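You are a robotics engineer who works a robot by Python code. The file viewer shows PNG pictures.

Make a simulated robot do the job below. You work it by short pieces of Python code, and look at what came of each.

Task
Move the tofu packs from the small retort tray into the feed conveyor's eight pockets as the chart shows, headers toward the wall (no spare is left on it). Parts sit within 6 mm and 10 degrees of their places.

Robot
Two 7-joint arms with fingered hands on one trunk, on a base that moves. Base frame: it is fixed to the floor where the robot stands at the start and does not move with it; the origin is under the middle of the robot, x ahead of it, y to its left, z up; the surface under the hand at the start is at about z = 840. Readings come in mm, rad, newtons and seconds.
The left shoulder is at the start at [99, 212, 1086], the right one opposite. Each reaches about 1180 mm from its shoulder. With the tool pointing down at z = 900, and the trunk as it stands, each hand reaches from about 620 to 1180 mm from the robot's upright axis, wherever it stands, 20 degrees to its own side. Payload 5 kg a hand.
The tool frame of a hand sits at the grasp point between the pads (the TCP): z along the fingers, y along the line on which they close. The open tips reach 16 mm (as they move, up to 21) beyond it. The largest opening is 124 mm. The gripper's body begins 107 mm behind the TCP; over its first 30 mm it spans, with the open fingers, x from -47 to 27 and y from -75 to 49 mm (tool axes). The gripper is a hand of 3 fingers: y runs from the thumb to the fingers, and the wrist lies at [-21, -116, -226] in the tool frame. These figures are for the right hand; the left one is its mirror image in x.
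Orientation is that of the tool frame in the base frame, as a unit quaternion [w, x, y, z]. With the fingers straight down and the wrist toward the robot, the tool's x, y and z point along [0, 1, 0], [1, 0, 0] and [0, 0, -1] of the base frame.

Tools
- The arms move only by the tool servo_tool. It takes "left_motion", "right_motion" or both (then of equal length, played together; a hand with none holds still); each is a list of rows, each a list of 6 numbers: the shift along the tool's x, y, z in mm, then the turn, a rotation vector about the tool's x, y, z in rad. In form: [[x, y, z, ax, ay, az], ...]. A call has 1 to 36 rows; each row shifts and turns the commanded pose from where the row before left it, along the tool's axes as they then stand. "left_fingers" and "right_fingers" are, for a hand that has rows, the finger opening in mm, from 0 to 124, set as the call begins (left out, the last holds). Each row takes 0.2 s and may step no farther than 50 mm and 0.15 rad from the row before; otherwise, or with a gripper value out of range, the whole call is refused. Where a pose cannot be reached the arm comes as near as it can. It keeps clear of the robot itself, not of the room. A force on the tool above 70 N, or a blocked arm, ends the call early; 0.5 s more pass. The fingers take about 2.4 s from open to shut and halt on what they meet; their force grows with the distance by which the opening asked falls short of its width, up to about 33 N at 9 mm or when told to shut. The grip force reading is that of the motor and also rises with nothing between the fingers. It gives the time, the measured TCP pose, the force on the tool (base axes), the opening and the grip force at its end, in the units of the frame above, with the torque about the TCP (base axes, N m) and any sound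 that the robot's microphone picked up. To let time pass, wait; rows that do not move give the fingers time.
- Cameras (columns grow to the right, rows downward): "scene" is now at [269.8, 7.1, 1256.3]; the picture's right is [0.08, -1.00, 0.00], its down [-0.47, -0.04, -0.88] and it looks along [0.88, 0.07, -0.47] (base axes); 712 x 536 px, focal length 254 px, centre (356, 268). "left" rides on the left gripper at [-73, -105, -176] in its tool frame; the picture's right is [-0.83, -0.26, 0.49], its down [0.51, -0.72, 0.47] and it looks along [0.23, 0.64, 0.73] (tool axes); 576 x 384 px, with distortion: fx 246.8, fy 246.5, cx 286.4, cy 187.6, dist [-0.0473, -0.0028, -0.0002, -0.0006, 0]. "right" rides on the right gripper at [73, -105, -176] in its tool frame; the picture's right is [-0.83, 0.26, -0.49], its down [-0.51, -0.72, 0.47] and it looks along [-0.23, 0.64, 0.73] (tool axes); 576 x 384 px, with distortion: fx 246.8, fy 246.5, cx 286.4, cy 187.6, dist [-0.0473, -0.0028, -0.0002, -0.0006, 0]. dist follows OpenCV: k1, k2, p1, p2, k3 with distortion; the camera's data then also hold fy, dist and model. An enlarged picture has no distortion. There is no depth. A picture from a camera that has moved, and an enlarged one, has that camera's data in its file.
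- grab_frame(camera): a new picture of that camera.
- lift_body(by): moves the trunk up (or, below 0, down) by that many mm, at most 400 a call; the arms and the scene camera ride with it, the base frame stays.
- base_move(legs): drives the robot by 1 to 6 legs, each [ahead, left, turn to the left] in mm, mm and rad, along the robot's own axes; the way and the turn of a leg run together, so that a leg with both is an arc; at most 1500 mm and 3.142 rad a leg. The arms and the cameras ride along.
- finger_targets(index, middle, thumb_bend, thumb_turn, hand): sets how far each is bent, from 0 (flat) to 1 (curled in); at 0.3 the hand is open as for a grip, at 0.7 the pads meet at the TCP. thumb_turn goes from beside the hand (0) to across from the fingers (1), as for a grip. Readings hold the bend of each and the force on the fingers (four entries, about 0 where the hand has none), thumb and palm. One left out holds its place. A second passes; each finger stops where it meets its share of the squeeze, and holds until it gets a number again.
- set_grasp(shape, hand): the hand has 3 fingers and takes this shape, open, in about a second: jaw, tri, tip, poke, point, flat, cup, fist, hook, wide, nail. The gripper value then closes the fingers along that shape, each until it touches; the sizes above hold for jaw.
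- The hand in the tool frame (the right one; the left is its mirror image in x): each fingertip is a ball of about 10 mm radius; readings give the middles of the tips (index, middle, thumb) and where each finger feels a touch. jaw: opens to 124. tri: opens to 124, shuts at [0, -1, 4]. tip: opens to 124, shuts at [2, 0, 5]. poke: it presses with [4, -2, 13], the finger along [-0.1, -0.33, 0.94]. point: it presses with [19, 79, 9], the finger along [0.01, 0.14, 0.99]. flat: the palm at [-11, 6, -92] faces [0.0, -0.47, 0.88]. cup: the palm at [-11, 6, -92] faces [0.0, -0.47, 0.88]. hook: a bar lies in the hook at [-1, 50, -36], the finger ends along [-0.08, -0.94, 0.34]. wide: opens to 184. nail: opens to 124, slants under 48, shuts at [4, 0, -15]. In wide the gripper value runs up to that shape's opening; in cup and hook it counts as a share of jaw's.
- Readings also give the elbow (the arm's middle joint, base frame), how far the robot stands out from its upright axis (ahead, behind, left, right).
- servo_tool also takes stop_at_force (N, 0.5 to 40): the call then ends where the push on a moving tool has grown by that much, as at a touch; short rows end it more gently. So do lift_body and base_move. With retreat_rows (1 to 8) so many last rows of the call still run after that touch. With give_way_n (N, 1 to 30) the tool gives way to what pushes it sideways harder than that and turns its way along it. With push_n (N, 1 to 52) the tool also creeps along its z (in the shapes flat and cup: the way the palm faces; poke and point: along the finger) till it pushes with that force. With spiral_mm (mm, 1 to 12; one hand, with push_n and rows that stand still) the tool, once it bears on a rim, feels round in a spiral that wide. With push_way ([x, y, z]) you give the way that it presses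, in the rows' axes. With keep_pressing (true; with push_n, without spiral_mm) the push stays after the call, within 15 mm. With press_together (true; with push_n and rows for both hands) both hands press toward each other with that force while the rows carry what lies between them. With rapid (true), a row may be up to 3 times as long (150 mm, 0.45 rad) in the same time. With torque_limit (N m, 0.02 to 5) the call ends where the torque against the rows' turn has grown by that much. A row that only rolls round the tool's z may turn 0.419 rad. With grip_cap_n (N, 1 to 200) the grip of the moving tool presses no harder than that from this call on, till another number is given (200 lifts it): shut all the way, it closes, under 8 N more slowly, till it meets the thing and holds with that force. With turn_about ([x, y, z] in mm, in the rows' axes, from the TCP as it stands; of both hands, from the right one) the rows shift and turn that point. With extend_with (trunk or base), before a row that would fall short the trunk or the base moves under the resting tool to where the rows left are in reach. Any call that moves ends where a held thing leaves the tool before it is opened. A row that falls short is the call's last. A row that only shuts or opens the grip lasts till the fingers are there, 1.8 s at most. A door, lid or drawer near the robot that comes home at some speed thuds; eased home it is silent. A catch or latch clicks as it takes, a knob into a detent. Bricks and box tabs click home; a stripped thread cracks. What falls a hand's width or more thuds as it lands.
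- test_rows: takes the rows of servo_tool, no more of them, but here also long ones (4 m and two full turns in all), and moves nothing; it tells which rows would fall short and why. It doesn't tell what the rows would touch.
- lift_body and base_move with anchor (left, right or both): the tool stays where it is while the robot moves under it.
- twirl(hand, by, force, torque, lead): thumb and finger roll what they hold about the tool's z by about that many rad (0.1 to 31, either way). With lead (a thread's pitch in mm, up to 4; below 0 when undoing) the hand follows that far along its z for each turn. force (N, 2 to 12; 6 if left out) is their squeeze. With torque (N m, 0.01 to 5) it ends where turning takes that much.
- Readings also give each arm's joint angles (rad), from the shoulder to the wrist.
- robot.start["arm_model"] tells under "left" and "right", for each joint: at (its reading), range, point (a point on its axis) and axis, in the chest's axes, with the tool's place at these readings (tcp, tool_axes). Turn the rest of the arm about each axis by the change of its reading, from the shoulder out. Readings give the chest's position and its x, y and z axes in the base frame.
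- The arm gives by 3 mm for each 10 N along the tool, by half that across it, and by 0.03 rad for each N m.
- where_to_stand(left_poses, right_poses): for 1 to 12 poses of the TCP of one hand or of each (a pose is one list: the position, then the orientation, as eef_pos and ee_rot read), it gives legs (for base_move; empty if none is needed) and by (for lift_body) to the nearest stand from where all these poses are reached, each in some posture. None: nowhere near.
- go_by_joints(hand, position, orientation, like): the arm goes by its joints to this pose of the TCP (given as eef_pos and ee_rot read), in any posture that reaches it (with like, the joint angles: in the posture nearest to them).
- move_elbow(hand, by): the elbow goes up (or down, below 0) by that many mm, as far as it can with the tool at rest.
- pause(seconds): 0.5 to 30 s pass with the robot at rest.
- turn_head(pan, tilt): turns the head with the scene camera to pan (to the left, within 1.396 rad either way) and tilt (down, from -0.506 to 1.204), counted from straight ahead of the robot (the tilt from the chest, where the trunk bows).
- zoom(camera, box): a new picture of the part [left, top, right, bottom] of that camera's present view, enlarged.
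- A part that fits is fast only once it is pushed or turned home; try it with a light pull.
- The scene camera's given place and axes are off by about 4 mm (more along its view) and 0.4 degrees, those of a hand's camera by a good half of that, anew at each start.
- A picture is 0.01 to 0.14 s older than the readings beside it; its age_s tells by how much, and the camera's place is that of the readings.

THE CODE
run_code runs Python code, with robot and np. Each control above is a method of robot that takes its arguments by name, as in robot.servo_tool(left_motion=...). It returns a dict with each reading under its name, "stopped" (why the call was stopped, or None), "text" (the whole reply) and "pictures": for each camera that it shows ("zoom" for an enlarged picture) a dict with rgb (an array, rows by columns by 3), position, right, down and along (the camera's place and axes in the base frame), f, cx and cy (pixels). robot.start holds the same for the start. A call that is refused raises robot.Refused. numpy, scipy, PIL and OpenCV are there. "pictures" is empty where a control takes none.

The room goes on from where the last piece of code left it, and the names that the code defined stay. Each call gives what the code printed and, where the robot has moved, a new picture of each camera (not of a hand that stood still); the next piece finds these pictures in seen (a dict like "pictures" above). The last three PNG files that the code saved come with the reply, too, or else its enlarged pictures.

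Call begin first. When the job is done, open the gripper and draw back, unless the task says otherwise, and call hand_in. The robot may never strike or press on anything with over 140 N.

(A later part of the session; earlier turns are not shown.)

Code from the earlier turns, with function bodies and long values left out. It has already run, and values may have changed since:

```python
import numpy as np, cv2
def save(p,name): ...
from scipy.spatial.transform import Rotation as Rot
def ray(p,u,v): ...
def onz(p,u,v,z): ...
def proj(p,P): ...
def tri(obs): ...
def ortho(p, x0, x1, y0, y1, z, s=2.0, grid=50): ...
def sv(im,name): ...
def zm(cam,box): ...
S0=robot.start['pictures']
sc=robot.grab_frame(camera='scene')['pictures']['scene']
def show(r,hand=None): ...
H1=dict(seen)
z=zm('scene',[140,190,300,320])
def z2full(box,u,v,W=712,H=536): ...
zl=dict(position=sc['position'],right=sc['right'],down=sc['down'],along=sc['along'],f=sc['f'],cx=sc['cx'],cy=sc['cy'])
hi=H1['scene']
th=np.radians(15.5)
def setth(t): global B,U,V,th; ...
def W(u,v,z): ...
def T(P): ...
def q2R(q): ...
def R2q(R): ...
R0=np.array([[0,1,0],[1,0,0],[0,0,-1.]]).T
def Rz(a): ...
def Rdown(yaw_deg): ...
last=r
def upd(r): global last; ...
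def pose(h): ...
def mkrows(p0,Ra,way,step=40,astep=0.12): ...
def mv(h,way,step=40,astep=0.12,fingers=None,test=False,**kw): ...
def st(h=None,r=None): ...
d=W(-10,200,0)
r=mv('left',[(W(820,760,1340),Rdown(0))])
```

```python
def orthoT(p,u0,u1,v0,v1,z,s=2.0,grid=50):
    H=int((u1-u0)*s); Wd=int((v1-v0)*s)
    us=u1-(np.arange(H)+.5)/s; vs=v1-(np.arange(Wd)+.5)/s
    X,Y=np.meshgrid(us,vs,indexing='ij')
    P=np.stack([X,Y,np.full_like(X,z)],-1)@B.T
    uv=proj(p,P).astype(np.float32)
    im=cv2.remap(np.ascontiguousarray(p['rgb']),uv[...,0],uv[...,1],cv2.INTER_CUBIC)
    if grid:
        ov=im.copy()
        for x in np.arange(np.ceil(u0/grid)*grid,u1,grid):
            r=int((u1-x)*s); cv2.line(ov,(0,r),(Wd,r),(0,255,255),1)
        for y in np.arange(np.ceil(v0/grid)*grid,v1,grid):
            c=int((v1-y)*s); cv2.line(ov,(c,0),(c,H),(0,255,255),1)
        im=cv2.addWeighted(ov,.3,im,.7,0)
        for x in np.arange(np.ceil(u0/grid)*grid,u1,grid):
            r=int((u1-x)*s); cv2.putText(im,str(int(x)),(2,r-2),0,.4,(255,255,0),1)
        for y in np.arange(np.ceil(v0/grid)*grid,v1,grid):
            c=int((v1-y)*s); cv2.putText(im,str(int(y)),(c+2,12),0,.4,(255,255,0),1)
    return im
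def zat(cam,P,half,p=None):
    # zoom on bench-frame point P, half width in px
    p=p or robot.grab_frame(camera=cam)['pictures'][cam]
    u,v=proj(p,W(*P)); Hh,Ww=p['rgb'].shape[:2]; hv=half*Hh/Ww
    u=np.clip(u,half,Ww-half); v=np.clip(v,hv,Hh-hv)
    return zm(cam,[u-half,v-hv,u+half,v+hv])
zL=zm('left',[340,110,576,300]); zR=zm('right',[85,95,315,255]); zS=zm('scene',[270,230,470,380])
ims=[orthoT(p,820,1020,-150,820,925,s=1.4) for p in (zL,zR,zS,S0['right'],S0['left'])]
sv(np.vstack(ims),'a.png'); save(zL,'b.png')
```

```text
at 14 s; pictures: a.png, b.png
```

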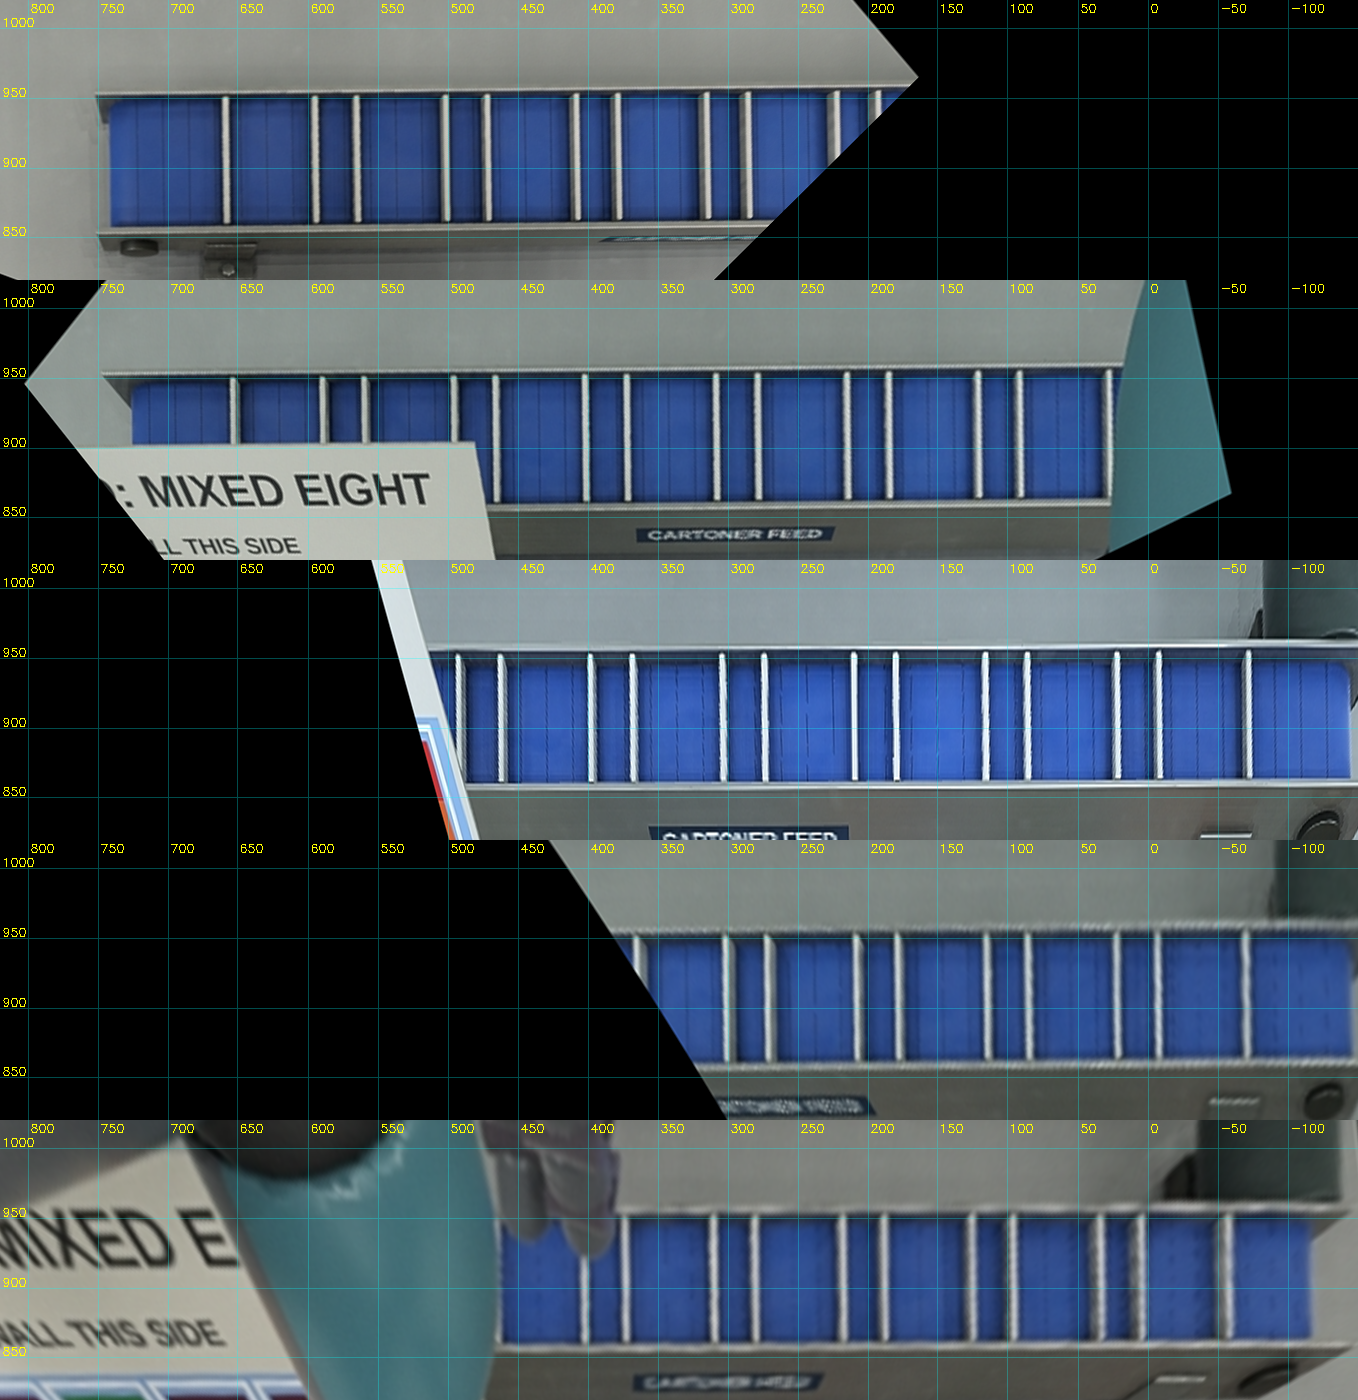

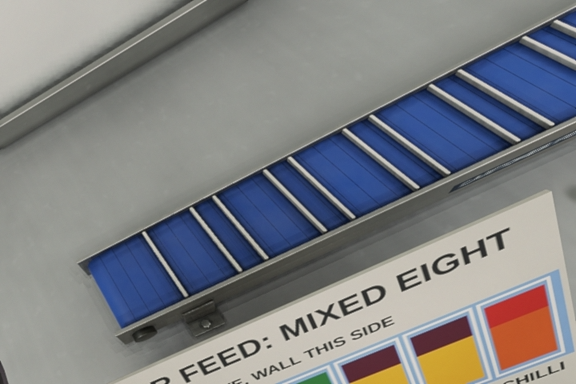

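```python
views=[('left',zL),('right',zR),('scene',zS)]
r=mv('left',[(W(480,800,1380),Rdown(0))]); st()
t=mv('right',[(W(700,50,1250),Rdown(45)),(W(740,50,1120),Rdown(90))],test=True); print(t['text'])
AM=robot.start['arm_model']
def fk(h,q,r=None):
    m=AM[h]; Rr=np.eye(3); t=np.zeros(3); pts=[]
    for i in range(7):
        a=np.array(m['axis'][i]); a=a/np.linalg.norm(a); p=np.array(m['point'][i])
        pts.append(Rr@p+t)
        Ri=Rot.from_rotvec(a*(q[i]-m['at'][i])).as_matrix()
        t=Rr@(p-Ri@p)+t; Rr=Rr@Ri
    pts.append(Rr@np.array(m['tcp'])+t); Rt=Rr@np.array(m['tool_axes']).T
    r=r or last
    C=np.array(r['chest axes']).T; c=np.array(r['chest position'])
    return np.array(pts)@C.T+c, C@Rt
pts,Rt=fk('right',last['right_joint angles']); print(np.round(T(pts)))
```

```text
left uvz [ 479.6  799.  1381.3] yaw -0.1 zaxis [ 0.  0. -1.] F [0.3 0.2 0.7] w 123.8 gf 0.0 ff [0.0, 0.0, 0.0, 0.0, 0.0, 0.0] 
   q [0.993, 1.976, -0.405, 1.906, 1.878, -1.159, 0.171] elbow [ -64.  855. 1493.]
right uvz [ 590.1  268.8 1400.8] yaw -0.1 zaxis [-0.001  0.002 -1.   ] F [ 1.1  0.2 -0.5] w 123.7 gf 0.0 ff [0.0, 0.1, 0.0, 0.1, 0.0, 0.0] 
   q [1.963, 0.342, -1.058, 1.913, 1.178, -2.005, 1.354] elbow [ 484. -143. 1416.]
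   base [-10. 204.] -0.1 chest [   7.  201. 1345.] trunk [-524.0, 39.0] t 17.7 stopped None
every row is in reach
right fingertips at the last pose, as now bent (base frame): [[671.0, 311.0, 1116.0], [695.0, 319.0, 1115.0], [718.0, 176.0, 1118.0]]
[[  26.   73. 1340.]
 [  26.  -11. 1340.]
 [ 160.  -59. 1357.]
 [ 482. -143. 1414.]
 [ 502.  -19. 1489.]
 [ 473.  247. 1625.]
 [ 506.  247. 1581.]
 [ 589.  268. 1399.]]
at 18 s; pictures: scene, left
```

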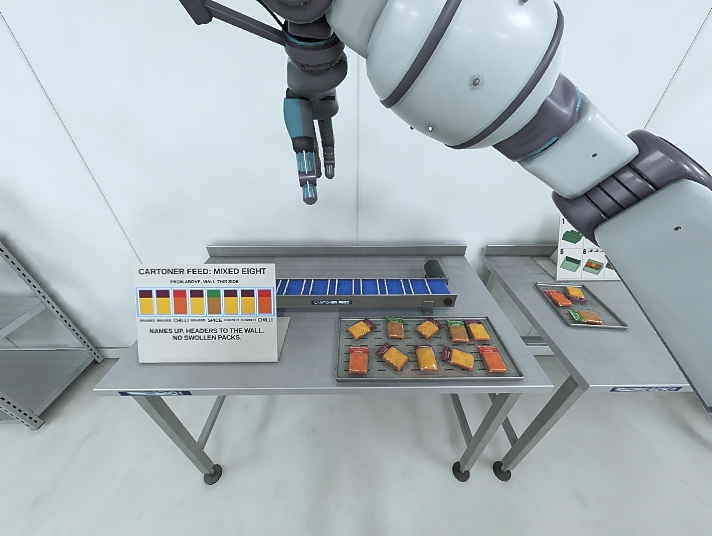

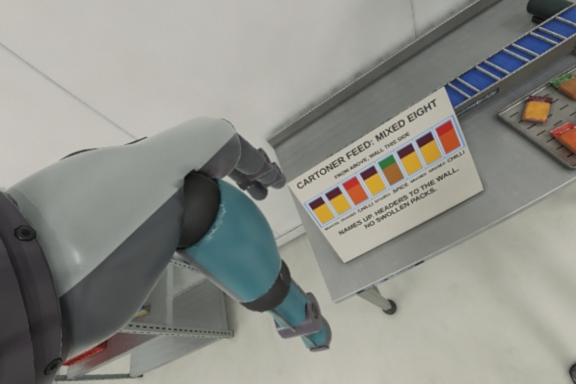

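```python
Lpark=seen['left']
r=mv('right',[(W(700,50,1250),Rdown(45)),(W(760,0,1080),Rdown(90))]); st()
```

```text
left uvz [ 477.9  799.3 1381.1] yaw -0.1 zaxis [ 0.001 -0.002 -1.   ] F [-0.4 -1.   0.2] w 123.8 gf 0.0 ff [0.0, 0.1, 0.1, 0.0, 0.0, 0.1] 
   q [0.984, 1.986, -0.401, 1.906, 1.888, -1.148, 0.168] elbow [ -65.  858. 1497.]
right uvz [ 758.3   -0.  1081.2] yaw 90.1 zaxis [ 0.002 -0.    -1.   ] F [-0.2 -0.7 -0.4] w 123.8 gf 0.0 ff [0.1, 0.0, 0.0, 0.1, 0.0, 0.0] 
   q [1.475, 0.719, -1.026, 1.358, 1.784, -1.452, -1.019] elbow [ 388. -303. 1220.]
   base [-10. 203.] -0.1 chest [   7.  201. 1345.] trunk [-524.0, 39.0] t 21.3 stopped None
at 21 s; pictures: scene, right
```

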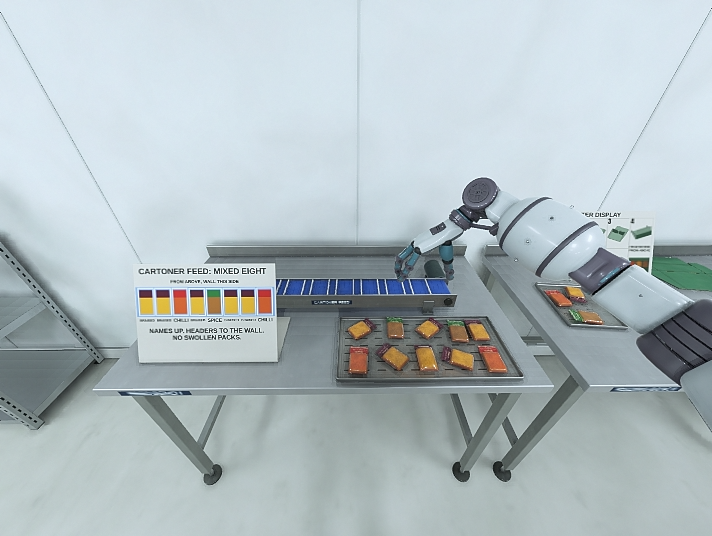

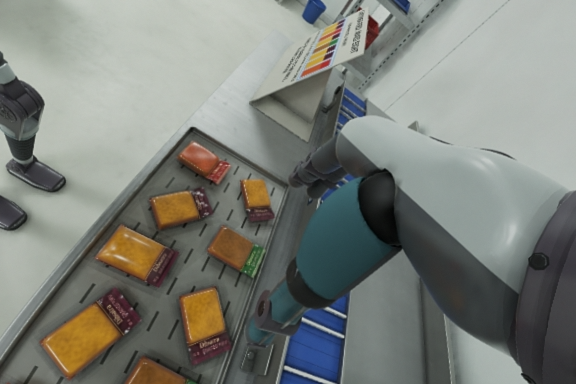

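```python
C1=dict(seen)
zh=zm('scene',[385,165,585,315]); zc=zm('right',[230,0,440,140]); zp=zm('right',[30,240,246,384])
```

```text
at 21 s; pictures: 033_zoom.png, 034_zoom.png, 035_zoom.png
```

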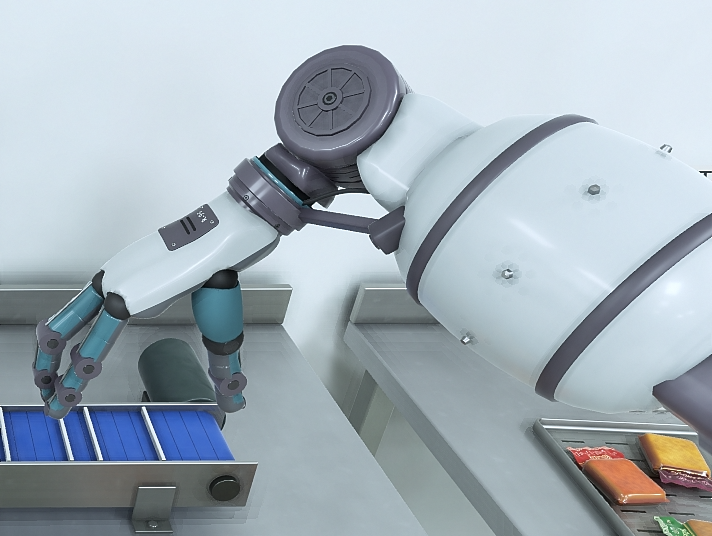

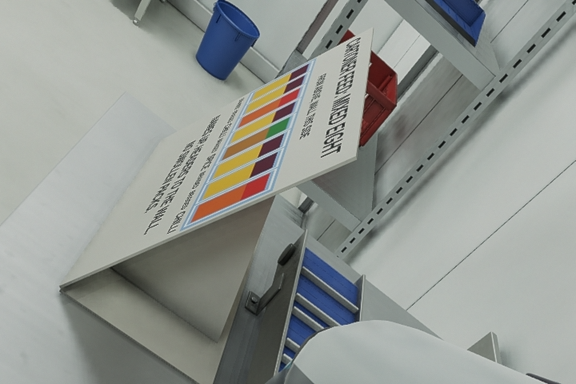

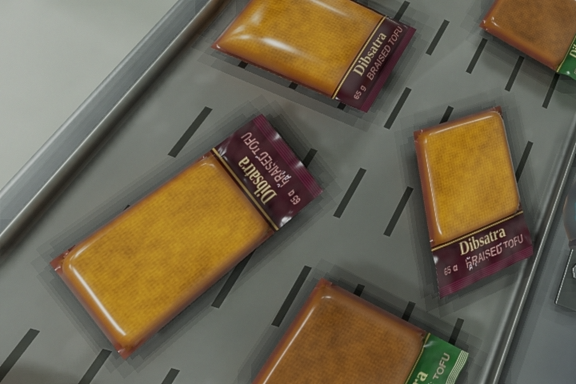

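```python
X,e=tri([(zl,312,193),(z if False else H1['scene'],266,221),(zc,357,158),(zL,552,191)]); print('chart TR',T(X),e)
X,e=tri([(zc,374,29),(C1['scene'],134,264)]); print('chart TL',T(X),e)
X,e=tri([(zc,60,289),(C1['scene'],277,362)]); print('chart BR',T(X),e)
CAL=[C1['right']]
def grab(c): return robot.grab_frame(camera=c)['pictures'][c]
for P,yaw in [((800,-200,1060),90),((800,50,1060),90),((980,-120,1120),90),((1000,130,1180),90),((800,-150,1100),30),((800,150,1130),10)]:
    t=mv('right',[(W(*P),Rdown(yaw))],test=True); print(P,yaw,t['text'].split('\n')[0][:300])
```

```text
chart TR [ 788.04807767  443.05652088 1105.15583955] [4.450592769653387, 3.568709452118159, 4.494869922284279, 3.10030175829836]
chart TL [ 788.61305188  860.46401098 1102.63358088] [2.403496438886874, 2.4034964388869677]
chart BR [641.49345929 443.41586023 838.45625663] [0.7838269020880543, 0.7838269020882079]
(800, -200, 1060) 90 every row is in reach
(800, 50, 1060) 90 every row is in reach
(980, -120, 1120) 90 right hand would fall short: row 4, 5 (row 4: the arm is stretched; short by 33.0 mm and 0.0 rad; no clear posture reaches the last pose from here; it does with the base 200.0 mm ahead and 0.0 to the left; with extend_with the robot looks for a place from which the rows are in reach)
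(1000, 130, 1180) 90 right hand would fall short: row 4, 5 (row 4: the arm is stretched; short by 30.0 mm and 0.0 rad; no clear posture reaches the last pose from here; it does with the base 200.0 mm ahead and 0.0 to the left; with extend_with the robot looks for a place from which the rows are in reach)
(800, -150, 1100) 30 every row is in reach
(800, 150, 1130) 10 every row is in reach
at 21 s; pictures: scene
```

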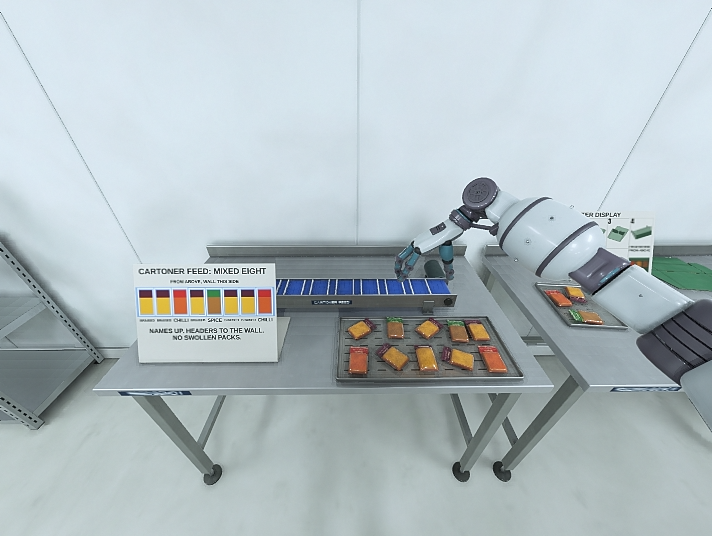

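```python
def goto_base(u,v):
    x,y,hd=last['robot x, y, heading']; d=W(u,v,0)-np.array([x,y,0]); d=Rz(-hd)@d
    return upd(robot.base_move(legs=[[float(d[0]),float(d[1]),float(th-hd)]]))
r=goto_base(150,260); st()
CAL.append(grab('right'))
for P,yaw in [((980,130,1120),90),((980,-120,1080),90),((800,-220,1050),90),((800,-150,1100),40),((780,120,1100),20),((760,100,1040),90)]:
    r=mv('right',[(W(*P),Rdown(yaw))]); st('right'); CAL.append(grab('right'))
sv(np.vstack([np.hstack([CAL[i+j]['rgb'] for j in range(2)]) for i in range(0,8,2)]),'a.png')
```

```text
left uvz [ 639.9  856.2 1380.5] yaw -0.1 zaxis [ 0.  0. -1.] F [-0.2  0.3 -0.4] w 123.8 gf 0.0 ff [0.0, 0.0, 0.0, 0.0, 0.1, 0.0] 
   q [0.984, 1.986, -0.401, 1.906, 1.89, -1.148, 0.166] elbow [  96.  912. 1497.]
right uvz [ 919.2   57.5 1080.9] yaw 90.1 zaxis [ 0.002 -0.002 -1.   ] F [ 0.3 -0.5  0.6] w 123.8 gf 0.1 ff [0.0, 0.0, 0.0, 0.0, 0.0, 0.0] 
   q [1.477, 0.719, -1.026, 1.36, 1.784, -1.452, -1.018] elbow [ 550. -249. 1219.]
   base [154. 259.] 0.2 chest [ 169.  257. 1345.] trunk [-524.0, 40.0] t 23.4 stopped None
right uvz [ 981.6  127.8 1121.1] yaw 90.1 zaxis [ 0.  0. -1.] F [-0.1  0.3  0.1] w 123.8 gf 0.0 ff [0.0, 0.0, 0.0, 0.1, 0.1, 0.0] 
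   q [1.585, 0.517, -1.035, 1.127, 1.74, -1.497, -1.019] elbow [ 610. -163. 1246.]
   base [154. 259.] 0.2 chest [ 169.  257. 1346.] trunk [-524.0, 40.0] t 24.6 stopped None
right uvz [ 977.  -116.9 1080.5] yaw 90.1 zaxis [ 0.002 -0.    -1.   ] F [0.3 0.1 0. ] w 123.8 gf 0.2 ff [0.1, 0.0, 0.0, 0.0, 0.0, 0.0] 
   q [1.552, 0.712, -0.993, 0.908, 1.799, -1.639, -1.4] elbow [ 558. -244. 1250.]
   base [154. 259.] 0.2 chest [ 168.  257. 1345.] trunk [-524.0, 40.0] t 26.7 stopped None
right uvz [ 800.3 -218.3 1048.1] yaw 89.4 zaxis [ 0.  0. -1.] F [-0.1 -0.4  0.5] w 123.8 gf 0.1 ff [0.1, 0.1, 0.0, 0.1, 0.1, 0.0] 
   q [1.271, 1.162, -0.913, 1.433, 1.97, -1.527, -1.361] elbow [ 383. -380. 1241.]
   base [154. 259.] 0.2 chest [ 170.  258. 1345.] trunk [-524.0, 40.0] t 28.5 stopped None
right uvz [ 799.8 -151.5 1101.8] yaw 40.2 zaxis [-0.    -0.004 -1.   ] F [-0.9  0.1  0.3] w 123.8 gf 0.0 ff [0.0, 0.0, 0.0, 0.0, 0.0, 0.0] 
   q [1.265, 1.326, -0.925, 1.852, 1.62, -1.059, -0.258] elbow [ 322. -411. 1280.]
   base [154. 259.] 0.2 chest [ 168.  258. 1346.] trunk [-524.0, 40.0] t 30.5 stopped None
right uvz [ 779.1  117.5 1098. ] yaw 20.0 zaxis [-0.004  0.004 -1.   ] F [-0.8  0.3  0. ] w 123.8 gf 0.1 ff [0.0, 0.0, 0.0, 0.0, 0.1, 0.1] 
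   q [1.379, 0.93, -1.058, 2.175, 0.963, -1.368, 0.791] elbow [ 471. -320. 1216.]
   base [154. 259.] 0.2 chest [ 167.  257. 1345.] trunk [-524.0, 40.0] t 32.6 stopped None
right uvz [ 760.7  101.8 1042.6] yaw 89.8 zaxis [ 0.005  0.005 -1.   ] F [-0.3 -0.  -0.5] w 123.8 gf 0.1 ff [0.1, 0.0, 0.0, 0.0, 0.1, 0.0] 
   q [1.33, 0.934, -1.065, 1.88, 1.742, -1.243, -0.757] elbow [ 464. -321. 1206.]
   base [154. 259.] 0.2 chest [ 167.  258. 1346.] trunk [-524.0, 40.0] t 35.5 stopped None
at 35 s; pictures: scene, right, left, a.png
```

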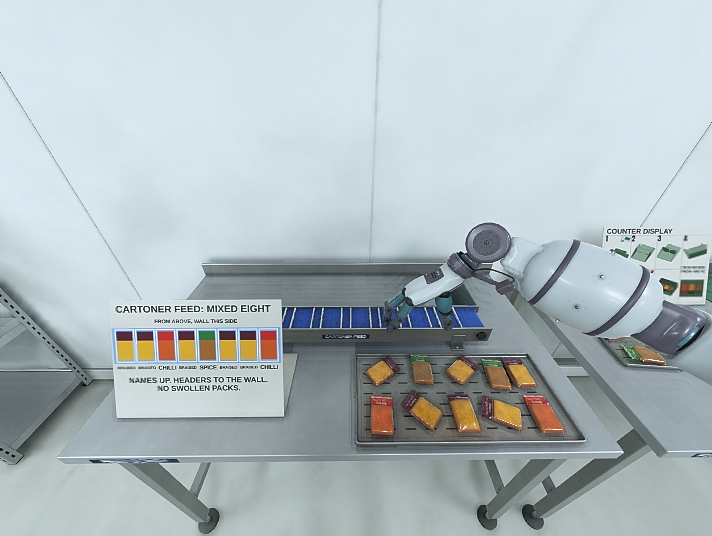

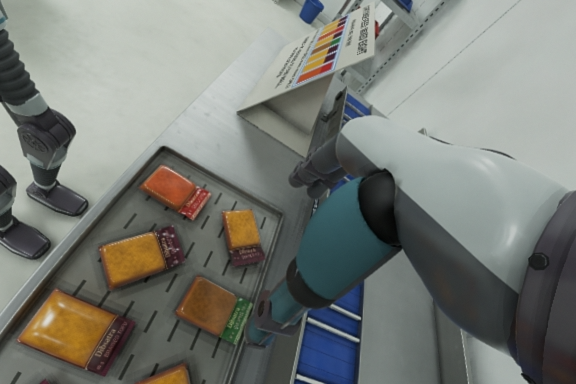

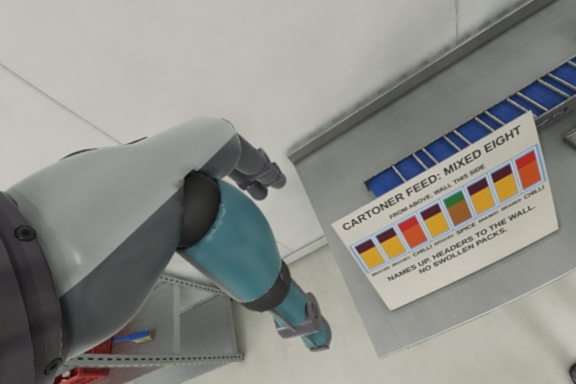

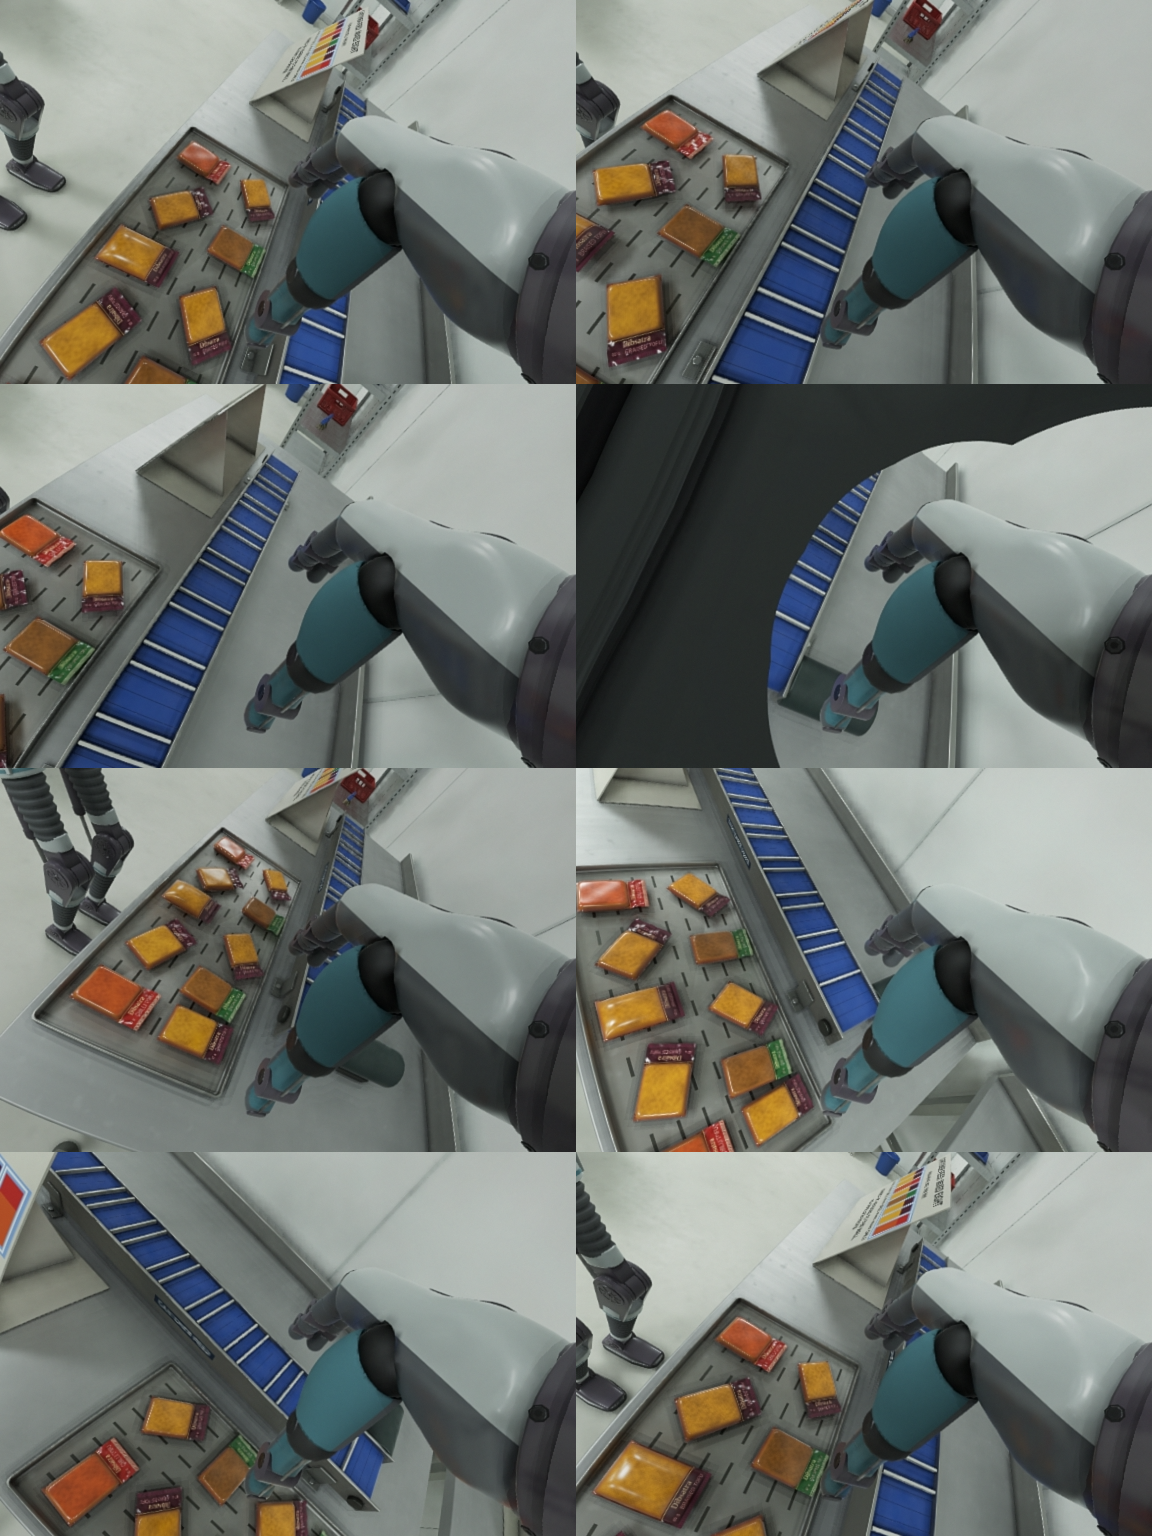

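```python
CAL.pop(3)
ims=[orthoT(p,560,850,-310,290,844,s=1.3) for p in CAL]+[orthoT(S0['right'],560,850,-310,290,844,s=1.3)]
sv(np.vstack([np.hstack(ims[i:i+2]) for i in range(0,8,2)]),'a.png')
```

```text
at 35 s; pictures: a.png
```

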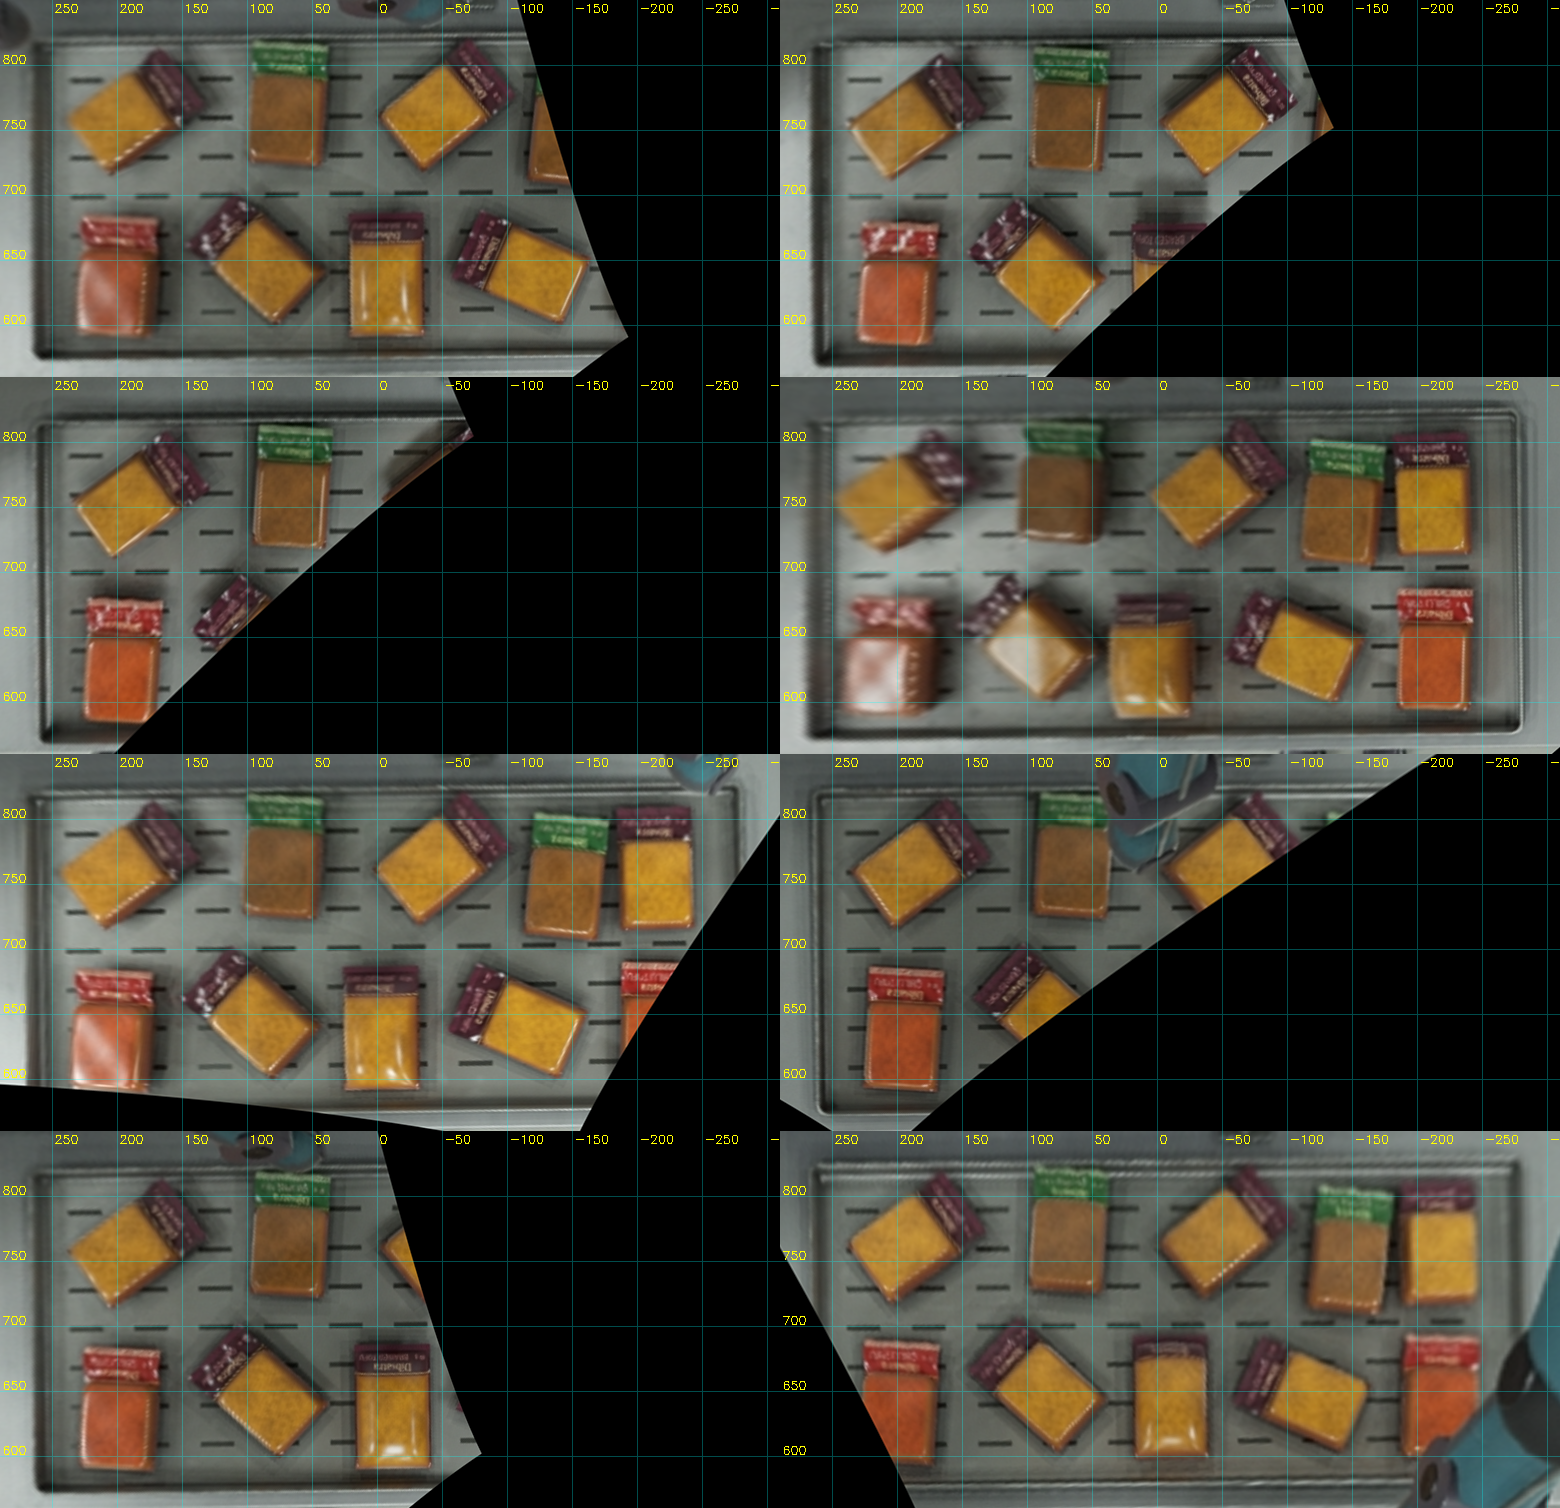

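```python
from scipy import ndimage as ndi
from scipy.optimize import least_squares
def slots(p,z=844):
    s=2.0; u0,u1,v0,v1=590,810,-260,250
    im=orthoT(p,u0,u1,v0,v1,z,s=s,grid=0).astype(np.float32)
    g=im.mean(-1); bg=cv2.morphologyEx(g,cv2.MORPH_CLOSE,np.ones((19,1),np.uint8))
    sat=(im.max(-1)-im.min(-1)); d=(bg-g)/(bg+1)
    m=(d>0.3)&(sat<16)&(g>5)
    lab,n=ndi.label(m); out=[]
    for i,sl in enumerate(ndi.find_objects(lab)):
        h=(sl[0].stop-sl[0].start)/s; w=(sl[1].stop-sl[1].start)/s
        if 22.5<w<29 and h<7:
            e=(slice(max(sl[0].start-5,0),sl[0].stop+5),slice(max(sl[1].start-6,0),sl[1].stop+6))
            if sat[e].max()>30: continue
            wt=np.clip(d[e]-0.15,0,None); cy,cx=ndi.center_of_mass(wt)
            u=u1-(cy+e[0].start+.5)/s; v=v1-(cx+e[1].start+.5)/s
            out.append((u,v,*proj(p,W(u,v,z))))
    return np.array(out)
allv=CAL+[S0['right']]
SL=[slots(p) for p in allv]
for a in SL: print(len(a),np.round(a[:,:2],1).tolist() if len(a) else '')
```

```text
14 [[789.1, 123.9], [759.5, 122.7], [731.9, -75.8], [730.7, 23.6], [729.4, 123.2], [702.6, -125.8], [701.9, -76.1], [701.2, -27.2], [700.7, 23.5], [700.0, 73.4], [698.8, 172.3], [698.3, 222.8], [612.2, -76.6], [610.0, 122.4]]
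12 [[789.3, 125.4], [788.3, 224.9], [759.6, 122.8], [730.6, 23.8], [729.4, 124.1], [701.0, -26.3], [700.4, 24.4], [699.8, 73.3], [699.3, 125.2], [698.7, 173.2], [698.5, 224.7], [609.5, 123.5]]
8 [[791.6, -26.7], [790.3, 124.0], [789.2, 224.5], [730.4, 123.8], [700.9, 72.9], [699.7, 172.8], [700.3, 124.4], [699.3, 223.8]]
12 [[789.7, 23.4], [788.1, 121.9], [760.0, 23.1], [758.8, 120.9], [731.4, -77.3], [730.1, 21.4], [728.7, 121.1], [703.3, -227.1], [702.2, -127.6], [701.4, -77.7], [700.7, -28.7], [700.0, 22.0]]
17 [[790.9, 27.9], [789.3, 127.0], [760.9, 26.9], [759.8, 126.7], [732.4, -73.9], [731.0, 26.3], [729.5, 126.0], [704.4, -225.1], [703.0, -124.7], [702.2, -74.1], [701.6, -25.7], [700.8, 26.2], [700.1, 74.3], [698.8, 175.7], [698.1, 226.1], [612.1, -75.7], [609.5, 124.1]]
9 [[790.1, 126.2], [789.0, 226.9], [760.3, 127.3], [730.2, 125.4], [701.2, 25.0], [700.5, 74.6], [699.9, 125.5], [699.4, 174.7], [698.9, 226.4]]
12 [[788.5, 125.1], [787.1, 224.9], [759.1, 125.7], [730.4, 24.0], [728.8, 124.4], [701.1, -26.3], [700.4, 24.5], [699.6, 73.4], [698.8, 124.6], [698.1, 173.1], [697.4, 223.7], [609.2, 122.5]]
14 [[789.2, 126.2], [759.3, 127.4], [731.6, -73.2], [730.5, 26.0], [729.4, 126.1], [703.2, -223.1], [701.3, -73.1], [702.1, -122.4], [700.3, 27.1], [699.8, 74.6], [698.6, 174.3], [698.2, 225.9], [611.7, -74.7], [609.4, 123.9]]
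at 35 s; pictures: none, as the robot has not moved
```

```python
def corr(p,x):
    # x: rotvec(3) and shift(3) in camera axes
    C=np.array([p['right'],p['down'],p['along']],float).T
    uu,_,vv=np.linalg.svd(C); C=uu@vv
    C2=C@Rot.from_rotvec(x[:3]).as_matrix()
    q=dict(p); q['position']=np.array(p['position'])+C@np.asarray(x[3:6]); q['right'],q['down'],q['along']=C2.T
    return q
def gridP(g,i,j):
    a=g[3]; du=g[4]*j; dv=g[5]*i
    return np.stack([g[0]+du*np.cos(a)-dv*np.sin(a), g[1]+du*np.sin(a)+dv*np.cos(a), g[2]+0*du],-1)@B.T
IJ=[(np.round((a[:,1]-24.5)/50),np.round((a[:,0]-700.6+0.0115*(a[:,1]-24))/30)) for a in SL]
def res(x):
    he=x[:6]; g=x[6:12]; out=[he[:3]/0.005,he[3:]/2.5]
    for k,(p,a) in enumerate(zip(allv,SL)):
        e=x[12+6*k:18+6*k]
        q=corr(p,he+e); out.append(((proj(q,gridP(g,*IJ[k]))-a[:,2:])/0.35).ravel())
        out+= [e[:3]/0.0015,e[3:]/0.7]
    return np.concatenate(out)
x0=np.r_[np.zeros(6),700.6,24.5,844,0.0115,30,50,np.zeros(6*len(allv))]
s=least_squares(res,x0,loss='soft_l1'); cov=np.linalg.inv(s.jac.T@s.jac)
np.set_printoptions(suppress=True,linewidth=160)
print(np.round(s.x[:12],4)); print(np.round(np.sqrt(np.diag(cov))[:12],4)); print(np.round(s.x[12:].reshape(-1,6),4)); print(np.std(s.fun))
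HE=s.x[:6].copy(); GRID=s.x[6:12].copy(); EV=s.x[12:].reshape(-1,6)
CV=[corr(p,HE+e) for p,e in zip(allv,EV)]
ims=[orthoT(CV[k],835,975,-150,780,924,s=1.6) for k in (1,2,4,5,7)]
sv(np.vstack(ims),'a.png')
```

```text
[  0.0015   0.0034   0.0013   0.2992   0.8844  -0.3046 702.0092  24.3663 843.6029   0.0105  30.0074  50.0914]
[0.0022 0.0021 0.0022 1.5763 1.583  2.0107 0.6714 0.6755 2.8332 0.0024 0.0869 0.1273]
[[ 0.0005 -0.0001 -0.0005  0.2618 -0.2674 -1.0868]
 [-0.0001 -0.0002 -0.001  -0.051   0.209   0.1999]
 [ 0.0009 -0.0006 -0.0003 -0.4604 -0.1187  0.4287]
 [ 0.0003  0.0005  0.0005  0.1901 -0.1532 -0.0957]
 [-0.0018 -0.0002  0.0005 -0.2008  0.5428  0.0701]
 [-0.     -0.0002  0.     -0.3283  0.1779  0.4627]
 [-0.0008  0.001   0.0008  0.2014  0.2021  0.143 ]
 [ 0.0005  0.0001  0.0001  0.3693 -0.5135 -0.6974]]
0.7428594204399916
at 35 s; pictures: a.png
```

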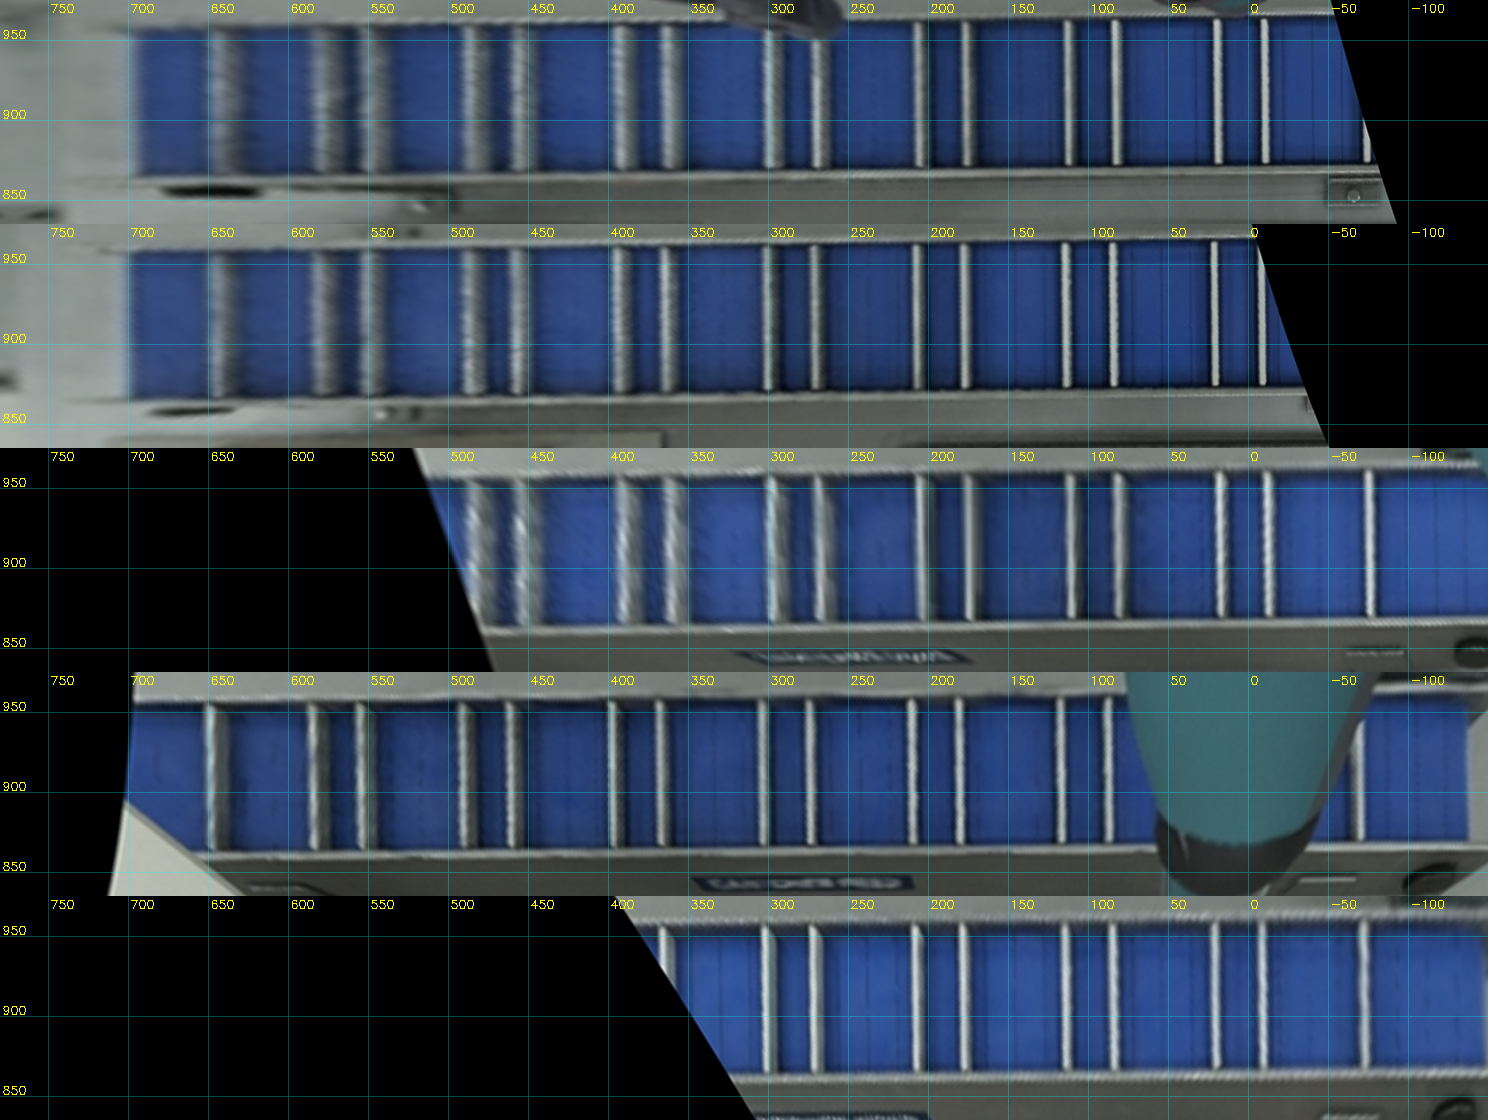

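```python
Gw=W(*GRID[:3]); setth(np.radians(16.05)); GRID[:3]=T(Gw); GRID[3]-=np.radians(0.55)
def edges(p,u,z0=920,v0=-120,v1=720):
    s=4
    im=orthoT(p,u-6,u+6,v0,v1,z0,s=s,grid=0).astype(float).mean(0)
    b=(im[:,2]-im[:,0])/(im.sum(1)+1)  # blueness
    ok=im.sum(1)>30
    vs=v1-(np.arange(len(b))+.5)/s
    thr=0.5*np.percentile(b[ok&(b>0.12)],60) if (ok&(b>.12)).sum()>50 else 9
    bb=im[:,2]-im[:,0]; 
    m=b<thr; lab,n=ndi.label(m); out=[]
    for i,sl in enumerate(ndi.find_objects(lab)):
        a,e=sl[0].start,sl[0].stop
        if a<8 or e>len(b)-8 or (e-a)/s>16 or (e-a)/s<2.5 or not ok[a-8:e+8].all(): continue
        # refine on blue-red difference (linear in the mix)
        def cross(i0,dirn):
            ref=np.median(bb[i0+dirn*6:i0+dirn*14:dirn]) if 14<i0<len(b)-14 else bb[i0+dirn*6]
            lo=bb[a:e].min(); h=(ref+lo)/2; j=a+int(np.argmin(bb[a:e]))
            while 0<j<len(b)-1 and bb[j]<h: j+=dirn
            f=(h-bb[j-dirn])/(bb[j]-bb[j-dirn]+1e-9); return vs[j-dirn]+f*(vs[j]-vs[j-dirn])
        out.append((cross(a,-1),cross(e-1,1)))
    return np.array(out)
EVW=[CV[1],CV[2],CV[4],CV[5],CV[7],corr(zR,HE),zL,S0['left'],zS]
ED=[edges(p,912) for p in EVW]
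for p,e in zip(EVW,ED): print(np.round(T(p['position'])),np.round(e,1).tolist())
```

```text
[ 847.  -57. 1256.] [[391.6, 378.8], [361.8, 349.7], [297.2, 286.1], [267.2, 256.6], [202.5, 193.2], [172.8, 164.0], [108.1, 100.4], [78.3, 71.1], [13.9, 7.6], [-16.3, -21.8]]
[ 910.   14. 1296.] [[485.8, 473.1], [456.1, 444.0], [391.6, 380.6], [361.7, 351.3], [297.1, 287.6], [267.4, 258.6], [202.9, 195.2], [172.9, 165.4], [108.9, 102.3], [79.1, 72.7], [14.9, 9.0], [-14.9, -20.6]]
[ 672. -170. 1277.] [[296.1, 283.5], [266.3, 254.6], [202.3, 191.3], [171.8, 161.6], [107.5, 98.1], [77.9, 68.7], [13.3, 5.4], [-16.7, -24.1], [-80.9, -87.8]]
[ 658.  143. 1275.] [[582.8, 570.5], [552.9, 540.8], [488.0, 477.1], [458.1, 448.0], [393.6, 384.7], [363.8, 355.0], [299.0, 291.4], [269.1, 261.9], [204.8, 198.2], [174.9, 168.4], [111.0, 104.1], [81.2, 74.6], [49.1, 43.2], [-75.4, -83.8]]
[ 511.   -1. 1326.] [[297.8, 288.8], [268.0, 259.3], [203.3, 195.7], [173.4, 166.2], [109.0, 102.1], [79.1, 72.5], [14.9, 8.4], [-14.8, -21.4], [-78.6, -85.8]]
[ 485.  336. 1575.] [[458.4, 452.4], [393.9, 387.9], [363.9, 358.4], [299.7, 293.7], [269.8, 263.9], [205.5, 199.3], [175.8, 169.4], [111.7, 105.0], [82.0, 75.1]]
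[ 727.  682. 1516.] [[652.3, 646.1], [588.5, 581.9], [558.6, 552.1], [495.0, 488.1], [465.3, 458.2], [401.9, 394.1], [372.1, 364.3], [308.9, 300.2], [279.5, 270.5], [216.4, 207.5]]
[ 583.  363. 1283.] [[397.6, 390.4], [367.6, 360.8], [304.0, 296.9], [274.6, 267.3], [211.3, 203.6], [181.9, 173.9], [119.0, 110.4], [89.9, 80.6], [27.6, 17.3], [-0.8, -12.3], [-63.0, -74.9]]
[ 159.  199. 1523.] [[487.9, 480.6], [457.7, 450.9], [393.1, 387.0], [362.8, 356.9], [298.2, 292.6], [268.0, 262.9], [203.2, 198.7], [173.3, 168.5], [108.9, 103.6], [79.0, 73.7], [15.1, 9.2], [-14.4, -21.0], [-78.2, -85.5]]
at 35 s; pictures: none, as the robot has not moved
```

```python
def fl_edges(x,cam,z0=920):
    v8,pitch,wid,t,zt,zb=x[:6]
    c=np.array([[v8+k*pitch-wid/2,v8+k*pitch+wid/2] for k in range(8)]).ravel()
    vc,zc=cam[1],cam[2]; rr=min(t/2,2.)
    an=np.linspace(0,np.pi/2,7)
    prof=np.r_[np.c_[t/2-rr+rr*np.cos(an),zt-rr+rr*np.sin(an)],np.c_[-(t/2-rr+rr*np.cos(an)),zt-rr+rr*np.sin(an)],[[t/2,zb],[-t/2,zb]]]
    pv=vc+(c[:,None]+prof[None,:,0]-vc)*(zc-z0)/(zc-prof[None,:,1])
    return np.c_[pv.max(1),pv.min(1)]
def res2(x):
    out=[]
    for k,(p,e) in enumerate(zip(EVW,ED)):
        if k>6: continue
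        cam=T(p['position']); m=fl_edges(x,cam)
        for a in e:
            j=np.argmin(abs(m.mean(1)-a.mean()))
            if abs(m[j].mean()-a.mean())>8: continue
            dv=a.mean()-cam[1]; hh=cam[2]-920
            off=x[7+2*k]+x[8+2*k]*(hh+dv*dv/hh)
            out+=list((m[j]+off+np.array([1,-1])*x[6]*np.hypot(dv,hh)**2/hh/250-a)/0.4)
        out+=[x[7+2*k]/(1 if k<6 else 3),x[8+2*k]/(0.0015 if k<6 else 0.004)]
    return np.array(out)
s2=least_squares(res2,np.r_[-49,94,64,5,920,912,0.3,np.zeros(14)],loss='soft_l1'); print(np.round(s2.x,3),np.std(s2.fun)); print(np.round(np.sqrt(np.diag(np.linalg.inv(s2.jac.T@s2.jac)))[:7],2))
ims=[orthoT(p,850,980,-130,720,s2.x[4],s=1.8) for p in EVW[:7]]
sv(np.vstack(ims),'a.png')
```

```text
Traceback (most recent call last):
  File "code21", line 22, in <module>
    s2=least_squares(res2,np.r_[-49,94,64,5,920,912,0.3,np.zeros(14)],loss='soft_l1'); print(np.round(s2.x,3),np.std(s2.fun)); print(np.round(np.sqrt(np.diag(np.linalg.inv(s2.jac.T@s2.jac)))[:7],2))
ValueError: could not broadcast input array from shape (62,) into shape (158,)
at 35 s; pictures: none, as the robot has not moved
```

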